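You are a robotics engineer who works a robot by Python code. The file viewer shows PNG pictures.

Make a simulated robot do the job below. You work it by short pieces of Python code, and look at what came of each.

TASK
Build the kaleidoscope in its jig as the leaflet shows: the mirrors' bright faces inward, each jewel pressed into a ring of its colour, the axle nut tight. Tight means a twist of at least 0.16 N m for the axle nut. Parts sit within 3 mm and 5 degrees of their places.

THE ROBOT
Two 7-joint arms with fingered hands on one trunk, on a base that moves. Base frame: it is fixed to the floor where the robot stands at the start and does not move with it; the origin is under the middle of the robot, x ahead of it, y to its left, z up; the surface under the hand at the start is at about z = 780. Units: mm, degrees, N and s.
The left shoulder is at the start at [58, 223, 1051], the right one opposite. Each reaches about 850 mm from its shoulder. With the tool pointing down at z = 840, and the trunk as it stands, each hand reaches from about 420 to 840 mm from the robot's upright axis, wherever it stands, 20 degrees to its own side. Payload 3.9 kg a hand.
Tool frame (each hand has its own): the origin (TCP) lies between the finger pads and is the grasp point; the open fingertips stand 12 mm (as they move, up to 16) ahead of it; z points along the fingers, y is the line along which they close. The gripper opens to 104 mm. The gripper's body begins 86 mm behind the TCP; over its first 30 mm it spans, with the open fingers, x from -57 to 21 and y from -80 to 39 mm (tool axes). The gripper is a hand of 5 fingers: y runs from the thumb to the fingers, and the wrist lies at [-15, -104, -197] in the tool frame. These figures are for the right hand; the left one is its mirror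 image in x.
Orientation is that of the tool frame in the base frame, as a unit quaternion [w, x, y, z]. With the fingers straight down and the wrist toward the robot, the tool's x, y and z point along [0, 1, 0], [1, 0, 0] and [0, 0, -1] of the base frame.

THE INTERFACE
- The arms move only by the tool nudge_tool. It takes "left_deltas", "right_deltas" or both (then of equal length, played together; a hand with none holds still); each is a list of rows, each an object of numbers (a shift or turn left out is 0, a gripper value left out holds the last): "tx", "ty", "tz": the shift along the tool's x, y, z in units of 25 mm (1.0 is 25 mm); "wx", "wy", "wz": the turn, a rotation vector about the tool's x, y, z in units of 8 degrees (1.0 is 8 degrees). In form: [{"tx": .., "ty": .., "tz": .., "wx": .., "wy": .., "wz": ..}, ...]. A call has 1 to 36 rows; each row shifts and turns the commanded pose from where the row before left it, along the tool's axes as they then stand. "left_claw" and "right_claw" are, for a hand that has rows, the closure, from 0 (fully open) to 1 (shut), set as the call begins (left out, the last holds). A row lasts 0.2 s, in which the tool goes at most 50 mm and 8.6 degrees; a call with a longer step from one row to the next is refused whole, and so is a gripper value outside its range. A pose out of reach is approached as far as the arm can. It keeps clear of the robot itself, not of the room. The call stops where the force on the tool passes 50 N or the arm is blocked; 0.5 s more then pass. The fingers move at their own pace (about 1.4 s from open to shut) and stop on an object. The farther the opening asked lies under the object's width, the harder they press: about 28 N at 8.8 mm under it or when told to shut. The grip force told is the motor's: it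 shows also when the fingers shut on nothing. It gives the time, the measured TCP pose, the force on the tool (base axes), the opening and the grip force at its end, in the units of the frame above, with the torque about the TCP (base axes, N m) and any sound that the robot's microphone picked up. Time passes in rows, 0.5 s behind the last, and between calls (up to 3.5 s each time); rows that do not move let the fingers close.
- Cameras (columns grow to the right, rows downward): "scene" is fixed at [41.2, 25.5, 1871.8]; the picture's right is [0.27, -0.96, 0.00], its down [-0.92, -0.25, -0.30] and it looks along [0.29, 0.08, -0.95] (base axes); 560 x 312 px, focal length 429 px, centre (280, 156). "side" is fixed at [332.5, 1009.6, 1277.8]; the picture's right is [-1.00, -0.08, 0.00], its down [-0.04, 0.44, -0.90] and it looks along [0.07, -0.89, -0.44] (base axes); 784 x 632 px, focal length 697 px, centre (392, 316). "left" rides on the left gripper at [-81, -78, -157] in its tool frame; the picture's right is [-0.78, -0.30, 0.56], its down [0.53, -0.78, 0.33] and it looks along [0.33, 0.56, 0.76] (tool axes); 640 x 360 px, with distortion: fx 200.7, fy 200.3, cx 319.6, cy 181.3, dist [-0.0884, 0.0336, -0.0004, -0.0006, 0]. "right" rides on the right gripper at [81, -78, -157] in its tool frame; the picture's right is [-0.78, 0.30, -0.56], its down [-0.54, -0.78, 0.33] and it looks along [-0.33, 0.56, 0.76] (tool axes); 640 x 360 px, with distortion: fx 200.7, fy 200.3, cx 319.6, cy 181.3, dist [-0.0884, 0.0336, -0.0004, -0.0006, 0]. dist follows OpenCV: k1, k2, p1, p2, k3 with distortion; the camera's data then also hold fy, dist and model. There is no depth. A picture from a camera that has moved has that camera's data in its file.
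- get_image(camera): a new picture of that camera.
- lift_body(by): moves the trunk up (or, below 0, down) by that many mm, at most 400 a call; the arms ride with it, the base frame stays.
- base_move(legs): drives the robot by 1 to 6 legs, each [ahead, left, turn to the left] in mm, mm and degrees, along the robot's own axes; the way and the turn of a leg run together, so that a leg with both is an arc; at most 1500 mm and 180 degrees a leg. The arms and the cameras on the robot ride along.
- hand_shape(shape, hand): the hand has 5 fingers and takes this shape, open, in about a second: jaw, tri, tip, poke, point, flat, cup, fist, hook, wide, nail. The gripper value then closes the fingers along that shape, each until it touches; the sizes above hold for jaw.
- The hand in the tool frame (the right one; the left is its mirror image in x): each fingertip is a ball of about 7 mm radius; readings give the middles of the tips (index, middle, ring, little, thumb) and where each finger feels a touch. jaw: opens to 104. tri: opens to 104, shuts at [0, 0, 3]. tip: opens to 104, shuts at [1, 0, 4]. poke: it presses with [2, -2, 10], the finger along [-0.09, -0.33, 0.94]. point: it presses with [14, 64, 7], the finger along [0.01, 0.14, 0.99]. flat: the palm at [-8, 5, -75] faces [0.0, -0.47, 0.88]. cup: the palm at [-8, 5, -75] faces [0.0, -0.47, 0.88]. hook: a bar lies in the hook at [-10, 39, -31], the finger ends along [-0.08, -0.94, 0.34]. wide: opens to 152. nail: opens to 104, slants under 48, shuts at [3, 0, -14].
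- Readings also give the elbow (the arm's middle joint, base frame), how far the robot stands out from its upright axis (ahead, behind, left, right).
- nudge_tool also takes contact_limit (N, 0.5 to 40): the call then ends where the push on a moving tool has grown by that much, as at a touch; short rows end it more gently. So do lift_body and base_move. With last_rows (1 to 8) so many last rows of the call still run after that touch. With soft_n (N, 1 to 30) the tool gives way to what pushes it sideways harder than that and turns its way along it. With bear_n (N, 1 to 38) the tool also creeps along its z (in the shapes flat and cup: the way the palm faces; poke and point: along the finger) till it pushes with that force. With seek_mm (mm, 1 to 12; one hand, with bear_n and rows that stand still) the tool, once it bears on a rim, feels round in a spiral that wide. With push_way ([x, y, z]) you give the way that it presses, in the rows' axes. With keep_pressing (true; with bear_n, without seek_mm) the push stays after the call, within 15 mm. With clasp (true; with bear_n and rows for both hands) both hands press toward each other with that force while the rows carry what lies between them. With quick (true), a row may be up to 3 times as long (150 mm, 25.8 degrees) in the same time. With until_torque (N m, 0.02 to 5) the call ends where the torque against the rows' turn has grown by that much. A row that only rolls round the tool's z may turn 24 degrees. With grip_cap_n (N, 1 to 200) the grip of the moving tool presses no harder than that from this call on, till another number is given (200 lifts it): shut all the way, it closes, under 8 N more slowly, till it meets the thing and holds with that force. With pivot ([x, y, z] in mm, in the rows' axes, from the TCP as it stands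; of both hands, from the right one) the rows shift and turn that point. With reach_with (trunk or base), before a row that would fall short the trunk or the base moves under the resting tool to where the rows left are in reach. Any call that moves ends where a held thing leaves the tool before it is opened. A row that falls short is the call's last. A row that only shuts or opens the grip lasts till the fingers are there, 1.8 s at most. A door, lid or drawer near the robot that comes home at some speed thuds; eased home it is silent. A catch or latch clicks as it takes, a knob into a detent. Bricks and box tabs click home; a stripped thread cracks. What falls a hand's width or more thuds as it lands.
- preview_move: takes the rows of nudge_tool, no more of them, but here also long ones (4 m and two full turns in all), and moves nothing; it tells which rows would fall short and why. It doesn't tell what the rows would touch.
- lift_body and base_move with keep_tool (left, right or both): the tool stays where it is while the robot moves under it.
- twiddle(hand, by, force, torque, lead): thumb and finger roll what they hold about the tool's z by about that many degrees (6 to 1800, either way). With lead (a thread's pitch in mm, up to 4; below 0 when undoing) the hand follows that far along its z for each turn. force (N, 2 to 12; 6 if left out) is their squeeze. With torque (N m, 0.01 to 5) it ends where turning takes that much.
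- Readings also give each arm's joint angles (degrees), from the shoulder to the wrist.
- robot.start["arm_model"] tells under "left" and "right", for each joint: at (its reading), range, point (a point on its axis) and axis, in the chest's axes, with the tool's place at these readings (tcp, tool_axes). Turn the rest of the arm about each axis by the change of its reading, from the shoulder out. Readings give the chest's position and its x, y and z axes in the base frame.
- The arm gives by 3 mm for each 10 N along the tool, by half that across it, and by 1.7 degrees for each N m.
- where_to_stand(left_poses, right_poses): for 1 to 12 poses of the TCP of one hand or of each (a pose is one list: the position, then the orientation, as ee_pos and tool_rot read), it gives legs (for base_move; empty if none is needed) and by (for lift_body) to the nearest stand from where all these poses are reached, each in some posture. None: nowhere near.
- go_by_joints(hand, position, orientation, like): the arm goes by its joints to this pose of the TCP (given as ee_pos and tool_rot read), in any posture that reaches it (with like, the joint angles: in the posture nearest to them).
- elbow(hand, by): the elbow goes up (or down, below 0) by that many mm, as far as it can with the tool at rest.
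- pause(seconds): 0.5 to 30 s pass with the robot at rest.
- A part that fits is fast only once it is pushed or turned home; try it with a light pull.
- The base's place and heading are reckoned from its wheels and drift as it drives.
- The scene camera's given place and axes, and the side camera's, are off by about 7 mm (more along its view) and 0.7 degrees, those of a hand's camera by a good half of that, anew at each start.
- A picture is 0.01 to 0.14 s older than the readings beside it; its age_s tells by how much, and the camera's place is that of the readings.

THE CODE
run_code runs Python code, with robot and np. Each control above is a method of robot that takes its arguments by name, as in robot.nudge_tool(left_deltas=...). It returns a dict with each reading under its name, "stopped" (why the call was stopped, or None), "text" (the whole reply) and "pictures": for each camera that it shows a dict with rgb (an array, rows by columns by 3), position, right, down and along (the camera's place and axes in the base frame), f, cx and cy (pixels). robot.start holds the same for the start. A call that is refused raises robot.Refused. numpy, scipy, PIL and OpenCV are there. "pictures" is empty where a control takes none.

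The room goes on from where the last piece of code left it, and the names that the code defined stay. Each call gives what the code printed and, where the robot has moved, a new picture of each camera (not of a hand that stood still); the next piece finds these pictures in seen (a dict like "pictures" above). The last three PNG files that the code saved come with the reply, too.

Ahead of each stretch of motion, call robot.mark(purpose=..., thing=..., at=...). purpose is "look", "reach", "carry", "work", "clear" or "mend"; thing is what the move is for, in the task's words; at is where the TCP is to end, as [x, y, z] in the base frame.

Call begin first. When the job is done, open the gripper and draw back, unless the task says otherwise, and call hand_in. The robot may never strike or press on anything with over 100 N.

Request:
begin()

```text
The code runs in /workdir/runs/start0.
t: 0.0
left_ee_pos: [496.8, 326.0, 1126.5]
left_tool_rot: [-0.001, 0.707, 0.707, -0.001]
left_wrist_force: [-0.7, 0.3, 0.1]
left_moment: [0.01, 0.02, 0.03]
left_opening: 103.5
left_gripper_force: 0.0
left_shape: jaw
left_fingertips: [[-5.9, 57.8, 3.2], [10.9, 58.4, 4.0], [28.4, 60.0, -0.4], [43.5, 57.3, -19.7], [0.0, -58.9, 2.3]]
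left_joint angles: [103.4, 51.5, -38.5, 97.1, 71.3, -115.3, 32.2]
left_elbow: [268.1, 470.6, 1082.2]
right_ee_pos: [528.4, -212.4, 1124.3]
right_tool_rot: [-0.001, 0.707, 0.708, 0.0]
right_wrist_force: [0.1, -0.1, -0.4]
right_moment: [-0.01, -0.01, 0.0]
right_opening: 103.6
right_gripper_force: 0.0
right_shape: jaw
right_fingertips: [[5.8, 57.8, 4.0], [-11.1, 58.5, 4.3], [-28.4, 59.4, -0.5], [-42.7, 57.3, -19.3], [-0.8, -58.5, 2.3]]
right_joint angles: [111.0, 39.4, -52.8, 95.0, -109.0, 110.7, -134.4]
right_elbow: [312.8, -418.7, 1116.1]
trunk travel left (down, up): [-175.0, 216.0]
robot x, y, heading: [-1.1, 1.5, -0.1]
stands out: [606.0, 423.0, 552.0, 499.0]
chest position: [21.3, 0.5, 1056.4]
chest axes: [[0.9857, -0.0001, -0.1686], [0.0, 1.0, -0.0005], [0.1686, 0.0005, 0.9857]]
at 0 s; pictures: scene, right, left, side
```

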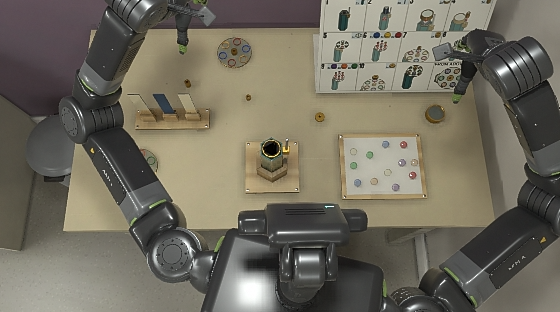

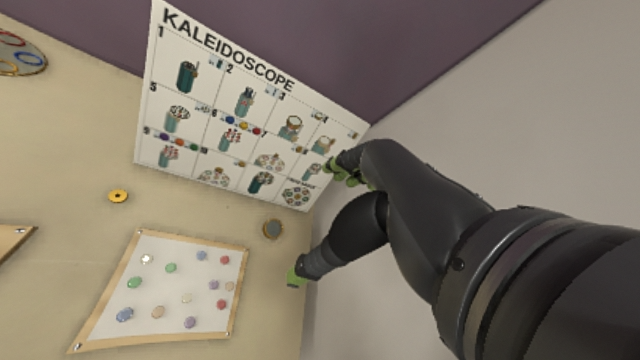

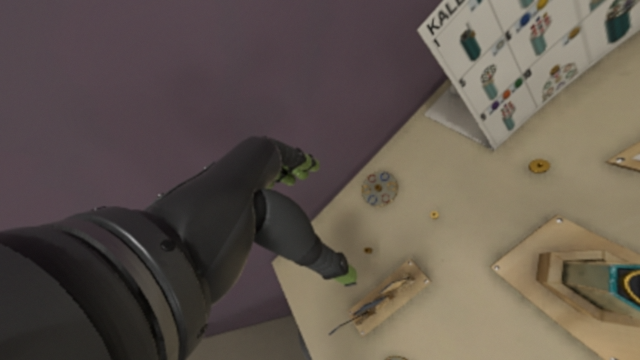

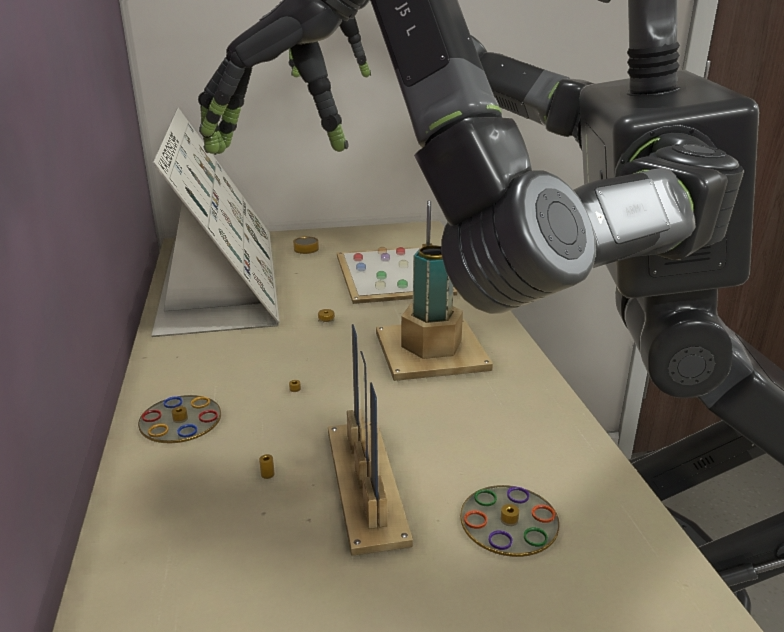

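```python
import cv2, os
from PIL import Image
print(robot.start.keys())
P=robot.start['pictures']
for k,v in P.items():
    print(k, {a:(b if a!='rgb' else b.shape) for a,b in v.items()})
def crop(pic,x0,y0,x1,y1,s,name):
    im=pic['rgb'] if isinstance(pic,dict) else pic
    c=im[y0:y1,x0:x1]
    c=cv2.resize(c,None,fx=s,fy=s,interpolation=cv2.INTER_CUBIC)
    Image.fromarray(c).save(name)
    return c
crop(P['right'],120,0,390,230,5,'a.png')
crop(P['scene'],300,0,510,110,6,'b.png')
crop(P['scene'],110,20,460,220,4,'c.png')
print(robot.start['arm_model'])
```

```text
dict_keys(['stopped', 'text', 't', 'left_ee_pos', 'left_tool_rot', 'left_wrist_force', 'left_moment', 'left_opening', 'left_gripper_force', 'left_shape', 'left_fingertips', 'left_joint angles', 'left_elbow', 'right_ee_pos', 'right_tool_rot', 'right_wrist_force', 'right_moment', 'right_opening', 'right_gripper_force', 'right_shape', 'right_fingertips', 'right_joint angles', 'right_elbow', 'trunk travel left (down, up)', 'robot x, y, heading', 'stands out', 'chest position', 'chest axes', 'pictures', 'arm_model'])
scene {'position': array([  41.2,   25.5, 1871.8]), 'right': array([ 0.2662, -0.9639,  0.    ]), 'down': array([-0.9183, -0.2536, -0.3041]), 'along': array([ 0.2931,  0.081 , -0.9526]), 'f': 428.6, 'cx': 280.0, 'cy': 156.0, 'age_s': 0.029, 'rgb': (312, 560, 3)}
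right {'position': array([ 451.2, -131.9, 1281.5]), 'right': array([ 0.2976, -0.7756,  0.5568]), 'down': array([-0.777 , -0.5356, -0.3308]), 'along': array([ 0.5547, -0.3341, -0.762 ]), 'f': 200.7, 'cx': 319.6, 'cy': 181.3, 'fy': 200.3, 'dist': array([-0.0884,  0.0336, -0.0004, -0.0006,  0.    ]), 'model': 'radial', 'age_s': 0.038, 'rgb': (360, 640, 3)}
left {'position': array([ 419. ,  244.4, 1283.3]), 'right': array([-0.2962, -0.7764, -0.5562]), 'down': array([-0.7777,  0.5342, -0.3314]), 'along': array([ 0.5545,  0.3344, -0.762 ]), 'f': 200.7, 'cx': 319.6, 'cy': 181.3, 'fy': 200.3, 'dist': array([-0.0884,  0.0336, -0.0004, -0.0006,  0.    ]), 'model': 'radial', 'age_s': 0.023, 'rgb': (360, 640, 3)}
side {'position': array([ 332.5, 1009.6, 1277.8]), 'right': array([-0.9965, -0.0831,  0.    ]), 'down': array([-0.0368,  0.441 , -0.8967]), 'along': array([ 0.0745, -0.8936, -0.4426]), 'f': 696.7, 'cx': 392.0, 'cy': 316.0, 'age_s': 0.046, 'rgb': (632, 784, 3)}
{'left': {'at': [103.41, 51.5, -38.5, 97.14, 71.27, -115.27, 32.19], 'range': [[-66.0, 170.0], [-23.0, 147.0], [-147.0, 147.0], [2.0, 144.0], [-164.0, 164.0], [-115.0, 115.0], [-172.0, 172.0]], 'point': [[37.7, 153.0, 0.4], [37.7, 222.5, 0.5], [97.2, 299.5, 14.8], [241.8, 471.2, 65.8], [275.1, 439.1, 153.1], [319.0, 339.9, 327.8], [359.0, 339.9, 290.1]], 'axis': [[0.0001, -1.0, -0.0005], [-0.234, -0.0005, 0.9722], [-0.6052, -0.7826, -0.146], [0.7411, -0.4869, -0.4622], [-0.2131, 0.4822, -0.8497], [-0.365, -0.846, -0.3886], [-0.7286, -0.0003, 0.685]], 'slides': [False, False, False, False, False, False, False], 'tcp': [455.3, 325.0, 151.1], 'tool_axes': [[0.0, 1.0, 0.0005], [0.9855, -0.0001, 0.1697], [0.1697, 0.0005, -0.9855]]}, 'right': {'at': [111.01, 39.42, -52.83, 95.0, -109.0, 110.71, -134.37], 'range': [[-66.0, 170.0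], [-23.0, 147.0], [-147.0, 147.0], [2.0, 144.0], [-164.0, 164.0], [-115.0, 115.0], [-172.0, 172.0]], 'point': [[37.7, -154.0, 0.3], [37.7, -223.6, 0.3], [108.6, -286.0, 27.6], [278.9, -419.3, 106.3], [312.1, -366.2, 182.7], [351.3, -228.8, 330.6], [391.4, -228.8, 292.9]], 'axis': [[0.0001, -1.0, -0.0005], [0.3604, 0.0005, -0.9328], [0.7207, -0.635, 0.2781], [-0.645, -0.4671, 0.6048], [0.1904, 0.6683, 0.7192], [-0.4898, 0.6995, -0.5204], [0.7285, 0.0004, -0.6851]], 'slides': [False, False, False, False, False, False, False], 'tcp': [487.6, -213.7, 153.9], 'tool_axes': [[-0.0001, 1.0, 0.0005], [0.9855, 0.0, 0.1695], [0.1695, 0.0005, -0.9855]]}}
at 0 s; pictures: a.png, b.png, c.png
```

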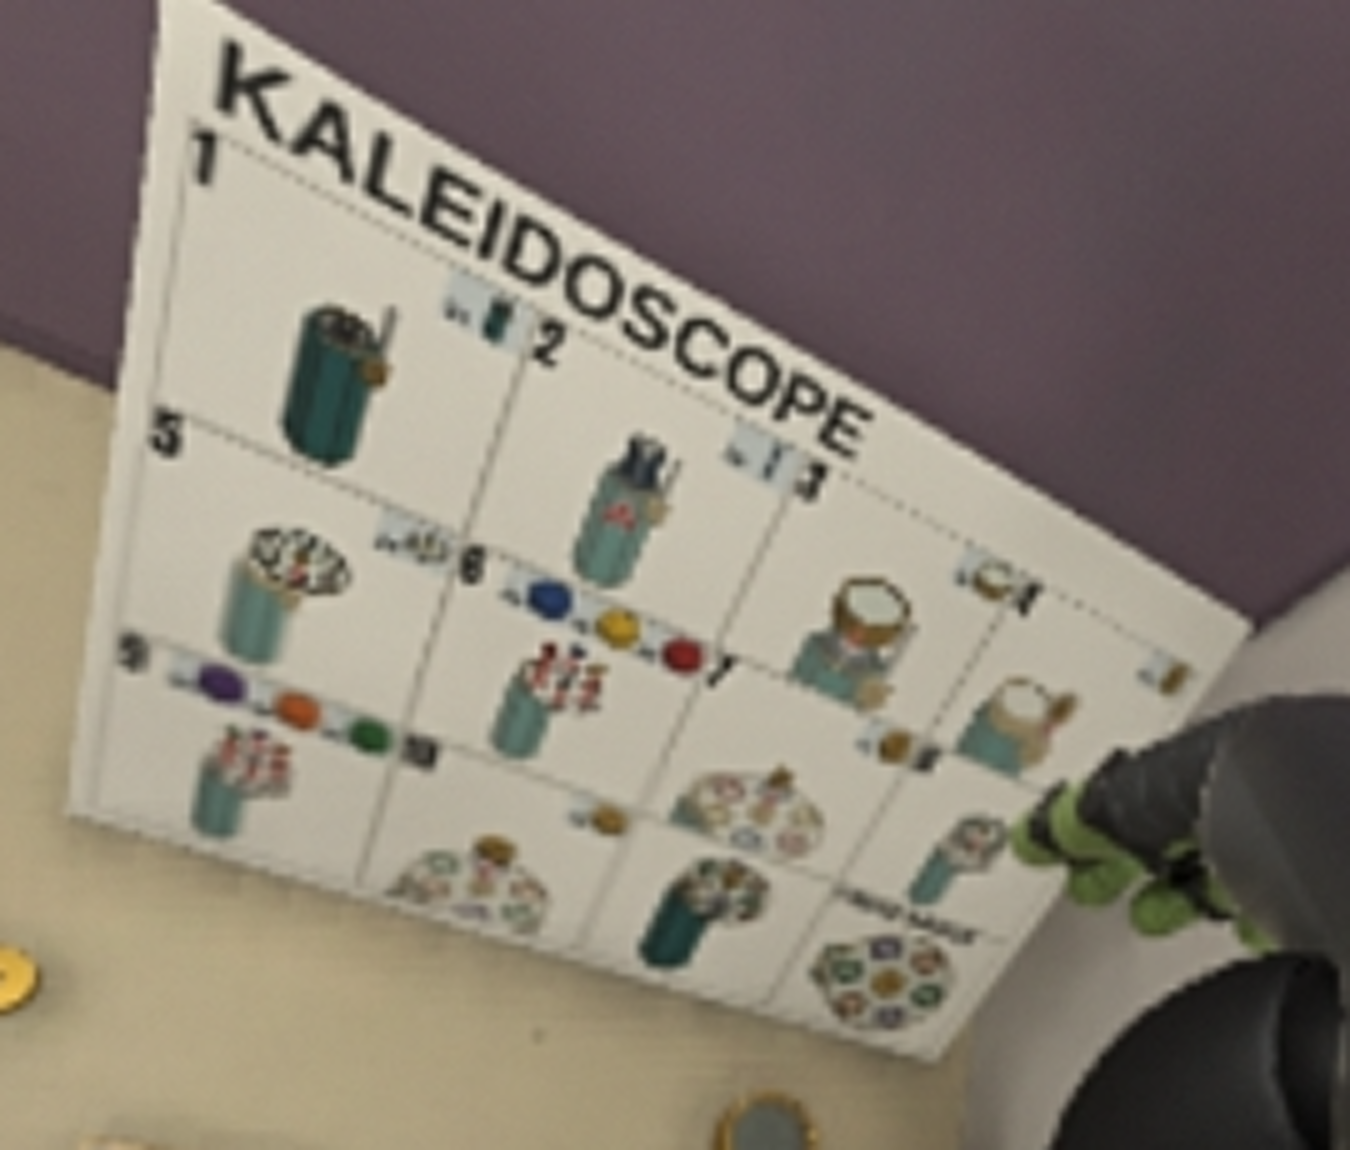

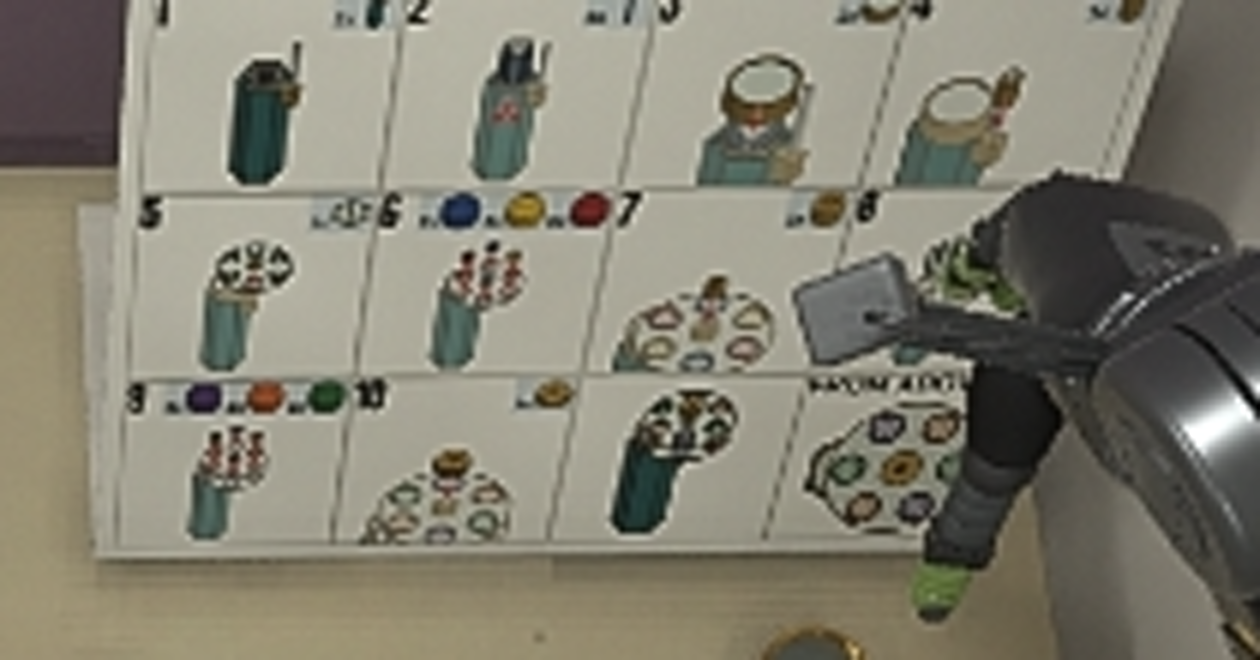

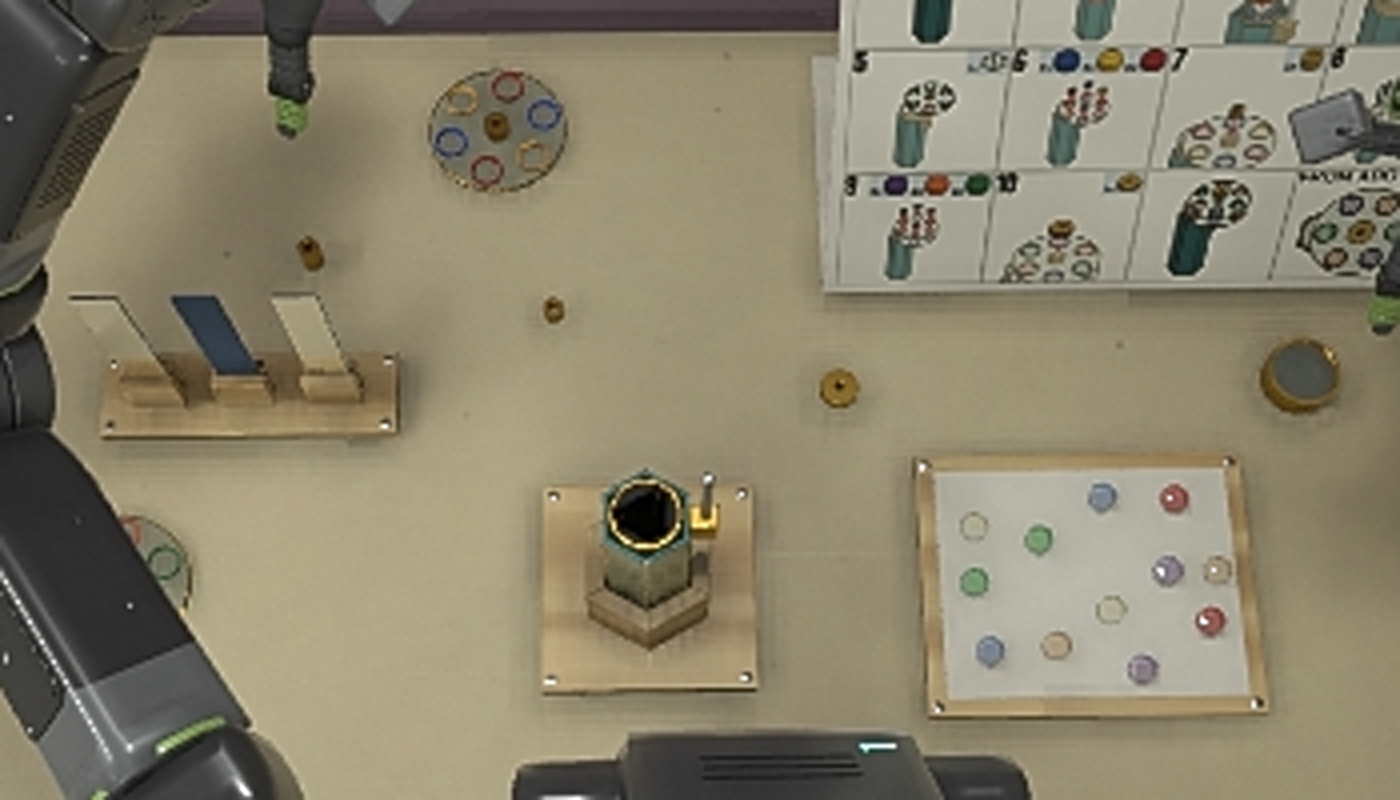

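```python
crop(P['side'],330,180,520,390,6,'a.png')
crop(P['side'],120,300,440,570,4,'b.png')
crop(P['side'],270,220,440,340,8,'c.png')
```

```text
at 0 s; pictures: a.png, b.png, c.png
```

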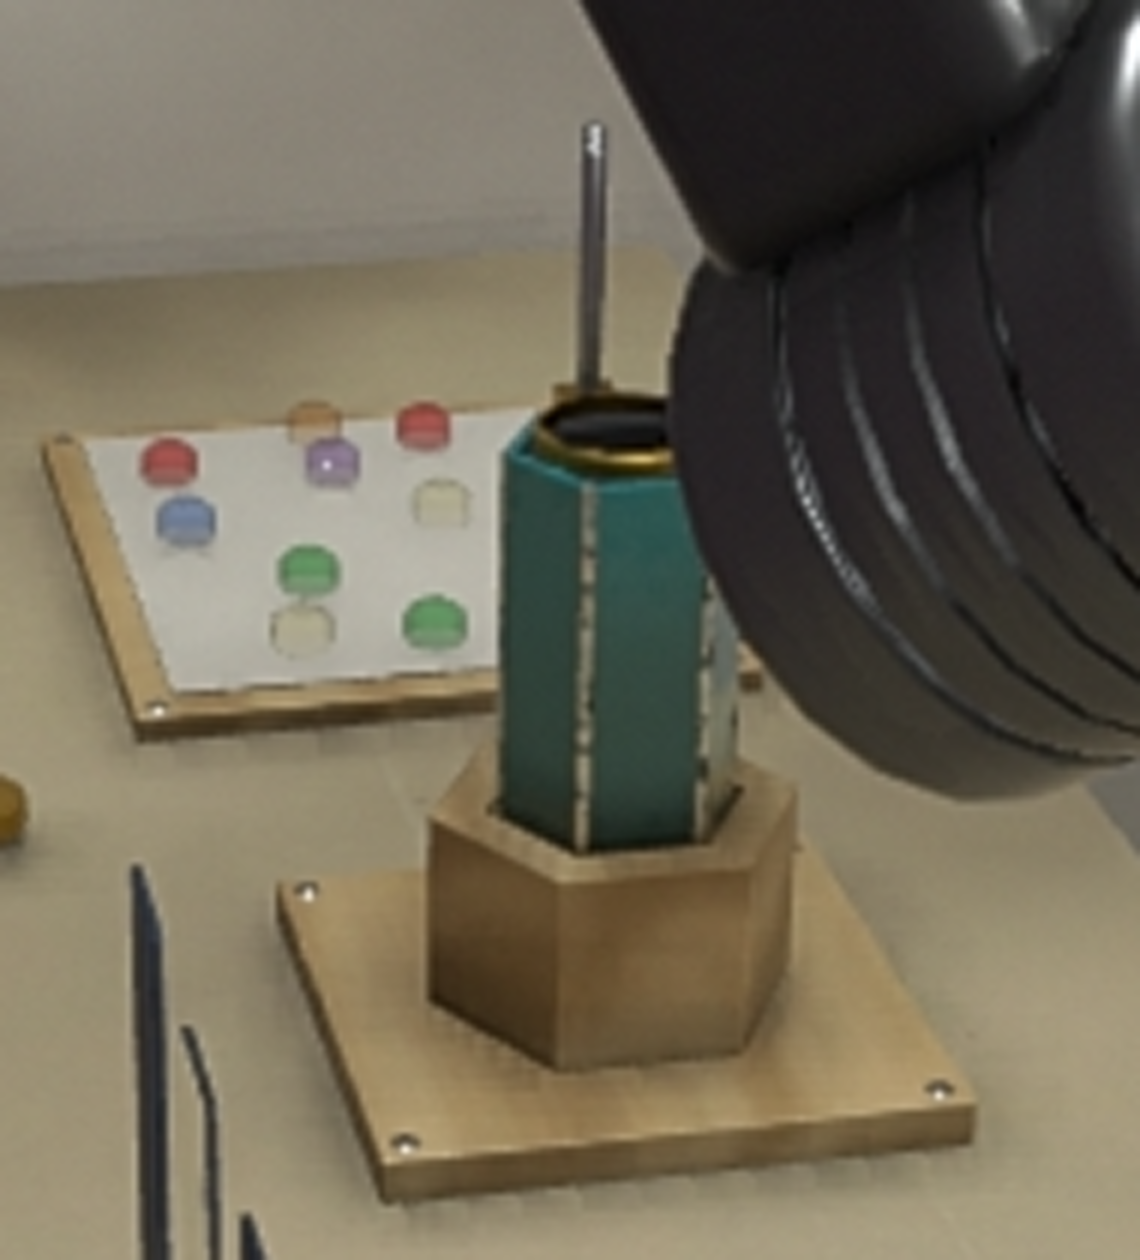

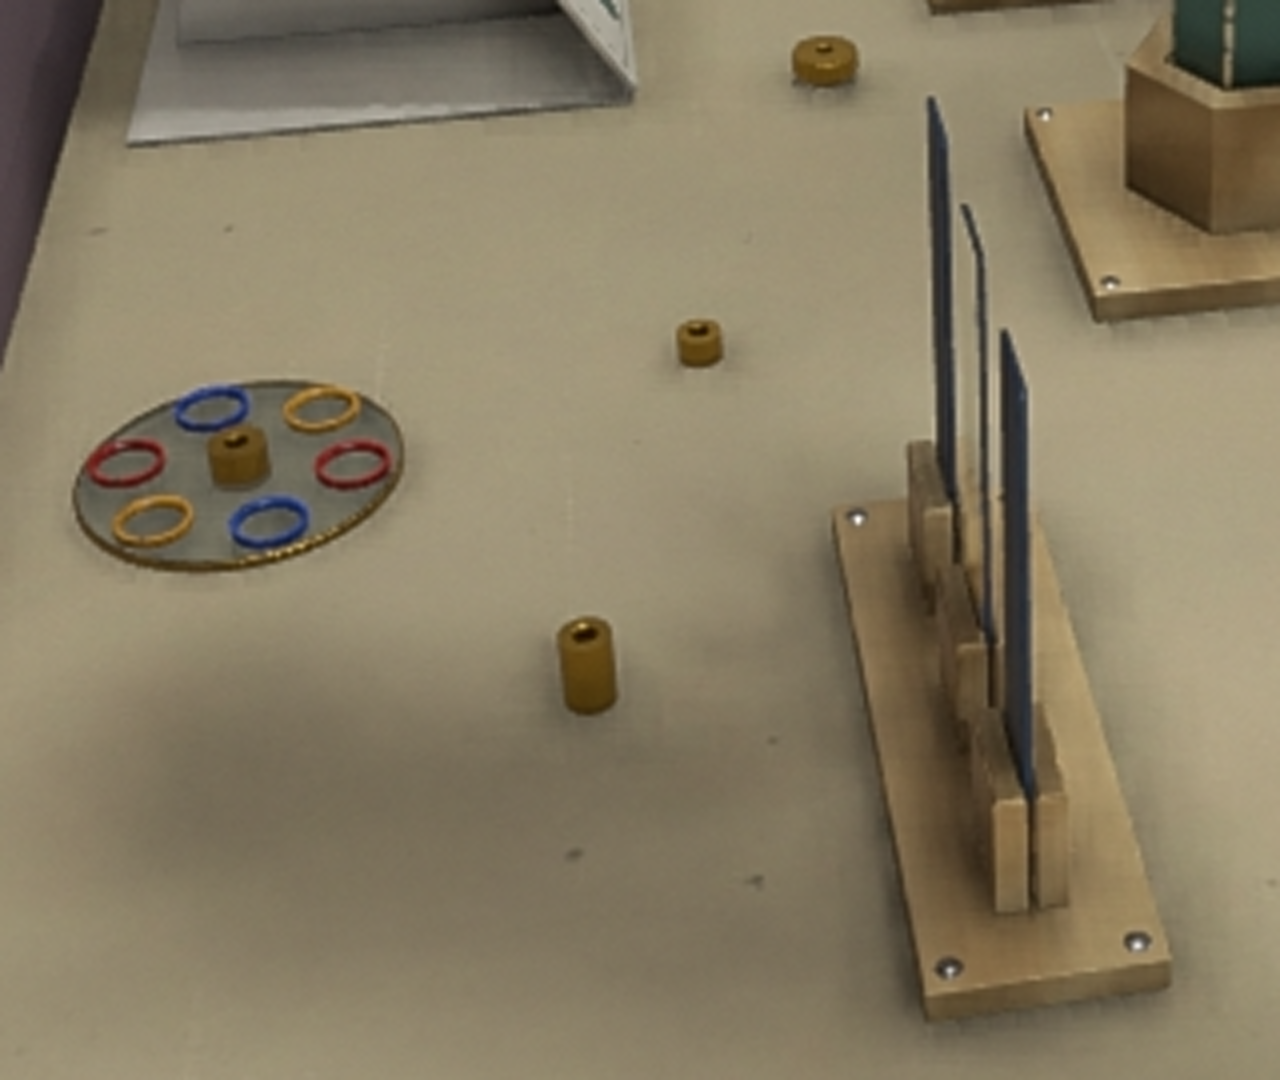

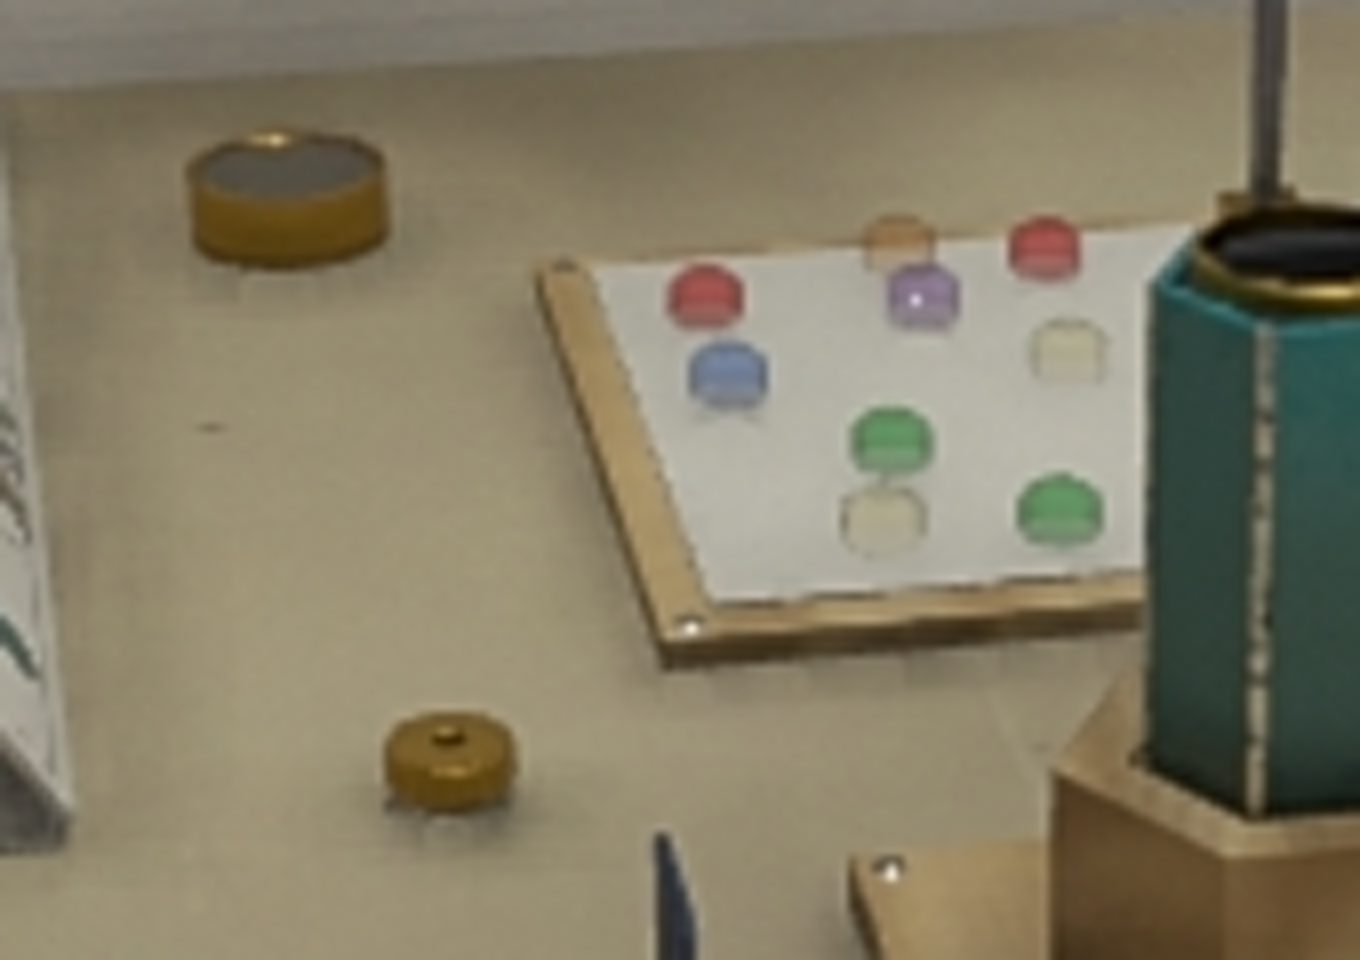

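```python
import time
from scipy.spatial.transform import Rotation as Rot
def getpic(cam):
    r=robot.get_image(camera=cam)
    return r['pictures'][cam]
def avgpic(cam,n=6):
    ps=[getpic(cam) for _ in range(n)]
    p=dict(ps[-1]); st=np.stack([q['rgb'].astype(np.float32) for q in ps])
    p['f32']=st.mean(0); p['rgb']=np.clip(st.mean(0)+.5,0,255).astype(np.uint8); p['sd']=st.std(0).mean()
    return p
t0=time.time()
A0={c:avgpic(c,6) for c in ['scene','side','left','right']}
print(time.time()-t0,{c:A0[c]['sd'] for c in A0})
r=robot.get_image(camera='scene'); print(r['text'])
def camR(p):
    R=np.stack([p['right'],p['down'],p['along']],1).astype(float)
    u,s,vt=np.linalg.svd(R); return u@vt
def KD(p):
    K=np.array([[p['f'],0,p['cx']],[0,p.get('fy',p['f']),p['cy']],[0,0,1.]])
    return K,np.array(p.get('dist',np.zeros(5)),float)
def proj(p,X):
    X=np.atleast_2d(np.array(X,float)); R=camR(p); Xc=(X-p['position'])@R
    K,D=KD(p); x=Xc[:,0]/Xc[:,2]; y=Xc[:,1]/Xc[:,2]; r2=x*x+y*y
    k1,k2,p1,p2,k3=D; d=1+k1*r2+k2*r2*r2+k3*r2**3
    xd=x*d+2*p1*x*y+p2*(r2+2*x*x); yd=y*d+p1*(r2+2*y*y)+2*p2*x*y
    return np.stack([K[0,0]*xd+K[0,2],K[1,1]*yd+K[1,2]],1)
def ray(p,uv):
    K,D=KD(p); uv=np.atleast_2d(np.array(uv,float))
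    n=cv2.undistortPointsIter(uv.reshape(-1,1,2),K,D,None,None,(cv2.TERM_CRITERIA_COUNT|cv2.TERM_CRITERIA_EPS,50,1e-9)).reshape(-1,2)
    d=np.c_[n,np.ones(len(n))]@camR(p).T
    return d/np.linalg.norm(d,axis=1)[:,None]
def onz(p,uv,z):
    d=ray(p,uv); t=(z-p['position'][2])/d[:,2]
    return p['position']+d*t[:,None]
def tri(obs):
    A=np.zeros((3,3));b=np.zeros(3)
    for p,uv in obs:
        d=ray(p,uv)[0]; M=np.eye(3)-np.outer(d,d); A+=M; b+=M@p['position']
    X=np.linalg.solve(A,b)
    return X,[np.round(proj(p,X)[0]-uv,2) for p,uv in obs]
np.set_printoptions(suppress=True,precision=2,linewidth=150)
crop(A0['right'],120,0,390,230,5,'a.png')
crop(A0['scene'],300,0,510,110,7,'b.png')
crop(A0['left'],400,0,640,190,5,'c.png')
```

```text
10.465910196304321 {'scene': np.float32(0.6973116), 'side': np.float32(0.66954327), 'left': np.float32(2.739329), 'right': np.float32(4.442103)}
taken
at 0 s; pictures: a.png, b.png, c.png
```

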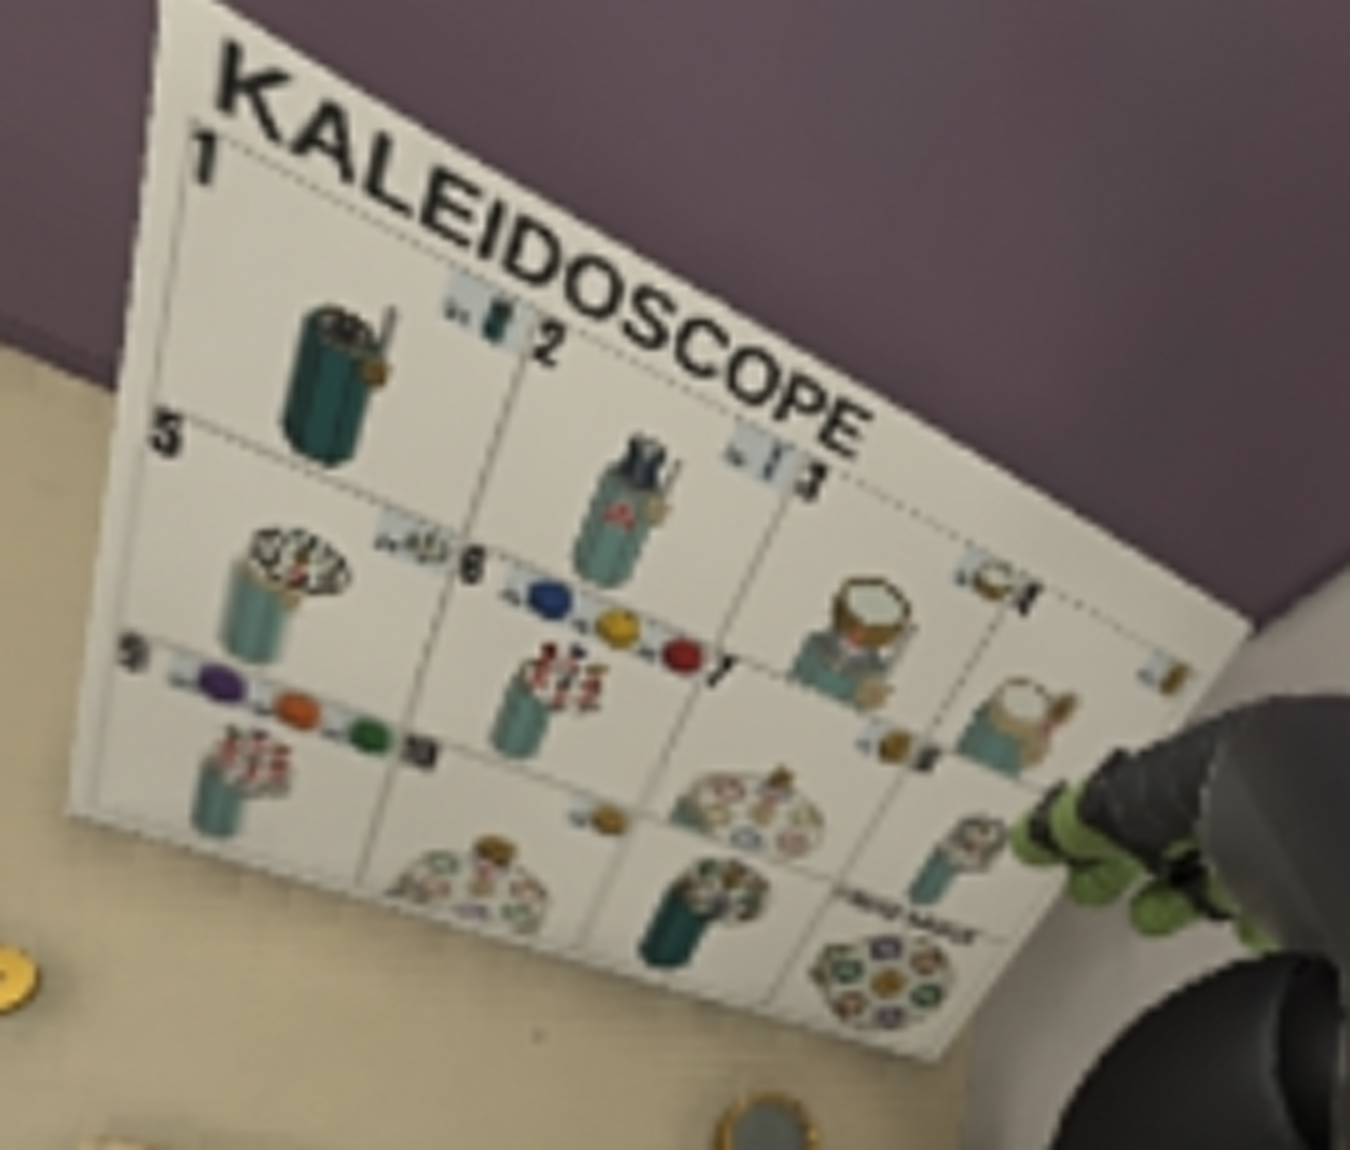

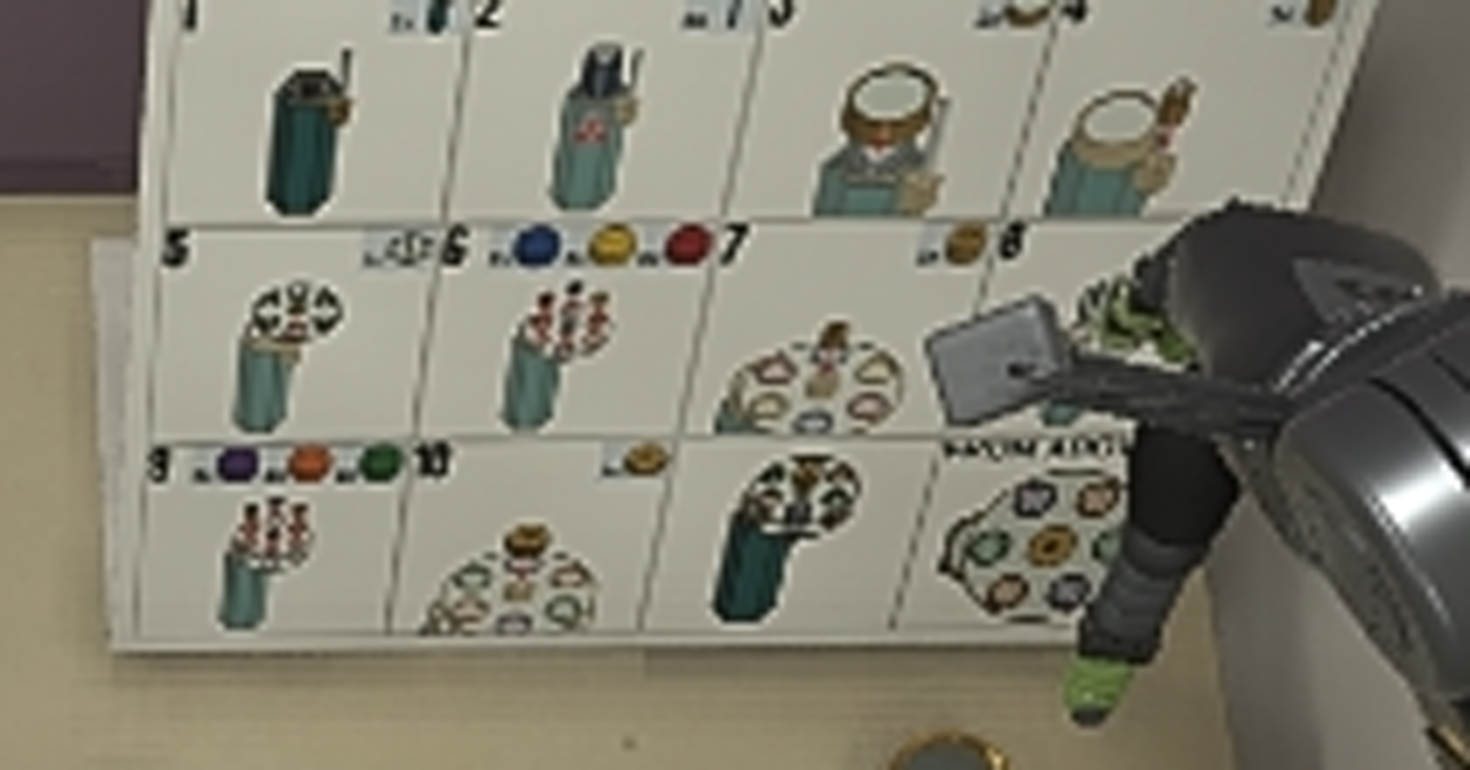

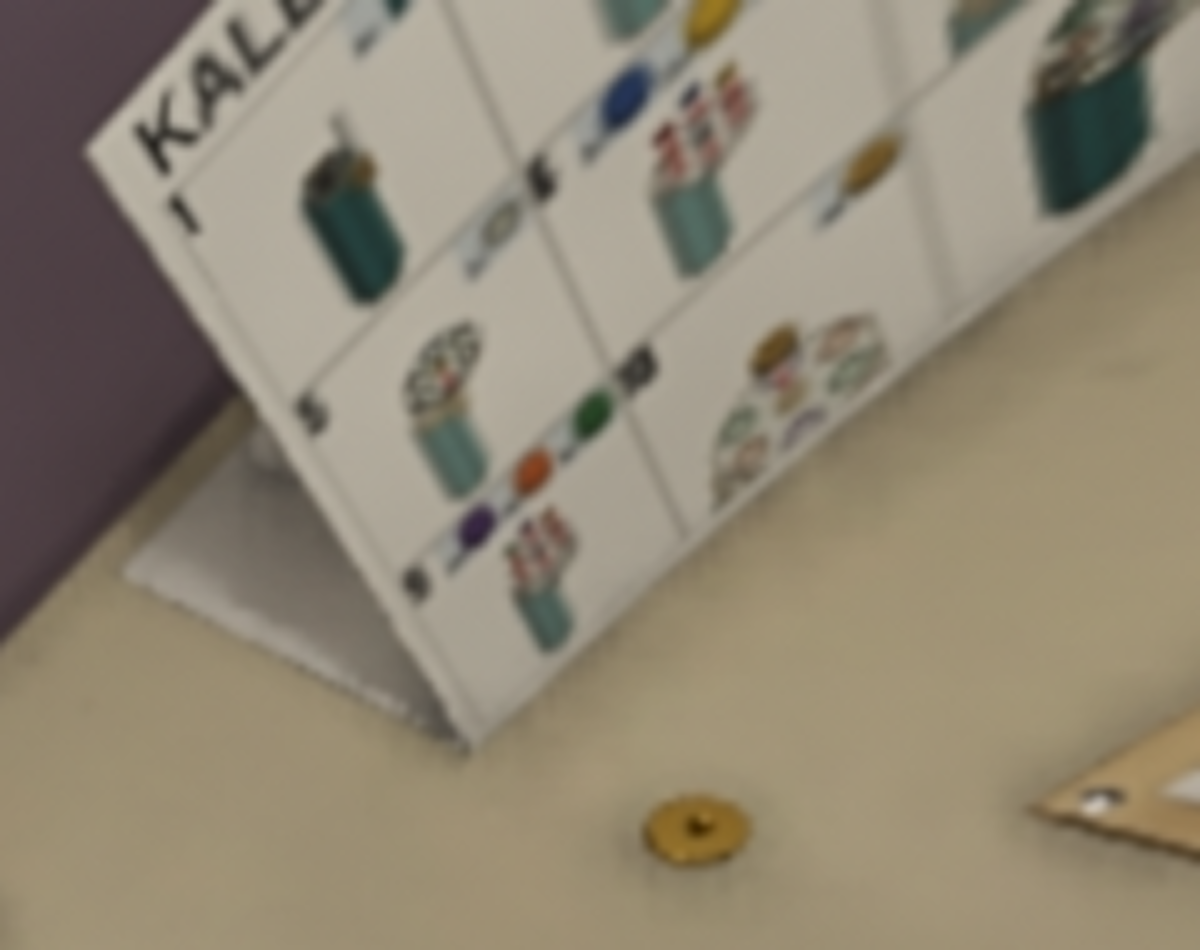

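```python
def gcrop(pic,x0,y0,x1,y1,s,name,step=10,pts=None,gain=1.0,gamma=1.0,lines=None):
    im=pic['rgb'] if isinstance(pic,dict) else pic
    x0=max(0,int(x0));y0=max(0,int(y0));x1=min(im.shape[1],int(x1));y1=min(im.shape[0],int(y1))
    c=im[y0:y1,x0:x1].astype(np.float32)
    c=np.clip(((c/255)**gamma)*255*gain,0,255).astype(np.uint8)
    c=np.ascontiguousarray(cv2.resize(c,None,fx=s,fy=s,interpolation=cv2.INTER_CUBIC))
    f=lambda u,v:(int(round((u-x0+.5)*s-.5)),int(round((v-y0+.5)*s-.5)))
    if step:
        for u in range((x0//step+1)*step,x1,step):
            X=f(u,0)[0]; cv2.line(c,(X,0),(X,8),(255,255,0),1); cv2.putText(c,str(u),(X-12,20),0,0.4,(255,255,0),1)
            for v in range((y0//step+1)*step,y1,step):
                cv2.circle(c,f(u,v),1,(0,255,255),-1)
        for v in range((y0//step+1)*step,y1,step):
            Y=f(0,v)[1]; cv2.line(c,(0,Y),(8,Y),(255,255,0),1); cv2.putText(c,str(v),(10,Y+4),0,0.4,(255,255,0),1)
    if pts is not None:
        for q in pts:
            if np.all(np.abs(q[:2])<1e5): cv2.drawMarker(c,f(q[0],q[1]),(255,0,255),cv2.MARKER_CROSS,9,1)
    if lines is not None:
        for L in lines:
            L=np.array([f(*q) for q in L],np.int32); cv2.polylines(c,[L],False,(255,0,255),1,cv2.LINE_AA)
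    if name: Image.fromarray(c).save(name)
    return c
gcrop(A0['scene'],115,25,275,185,8,'a.png')
gcrop(A0['scene'],235,95,455,205,7,'b.png')
gcrop(A0['left'],320,150,640,360,5,'c.png')
```

```text
at 0 s; pictures: a.png, b.png, c.png
```

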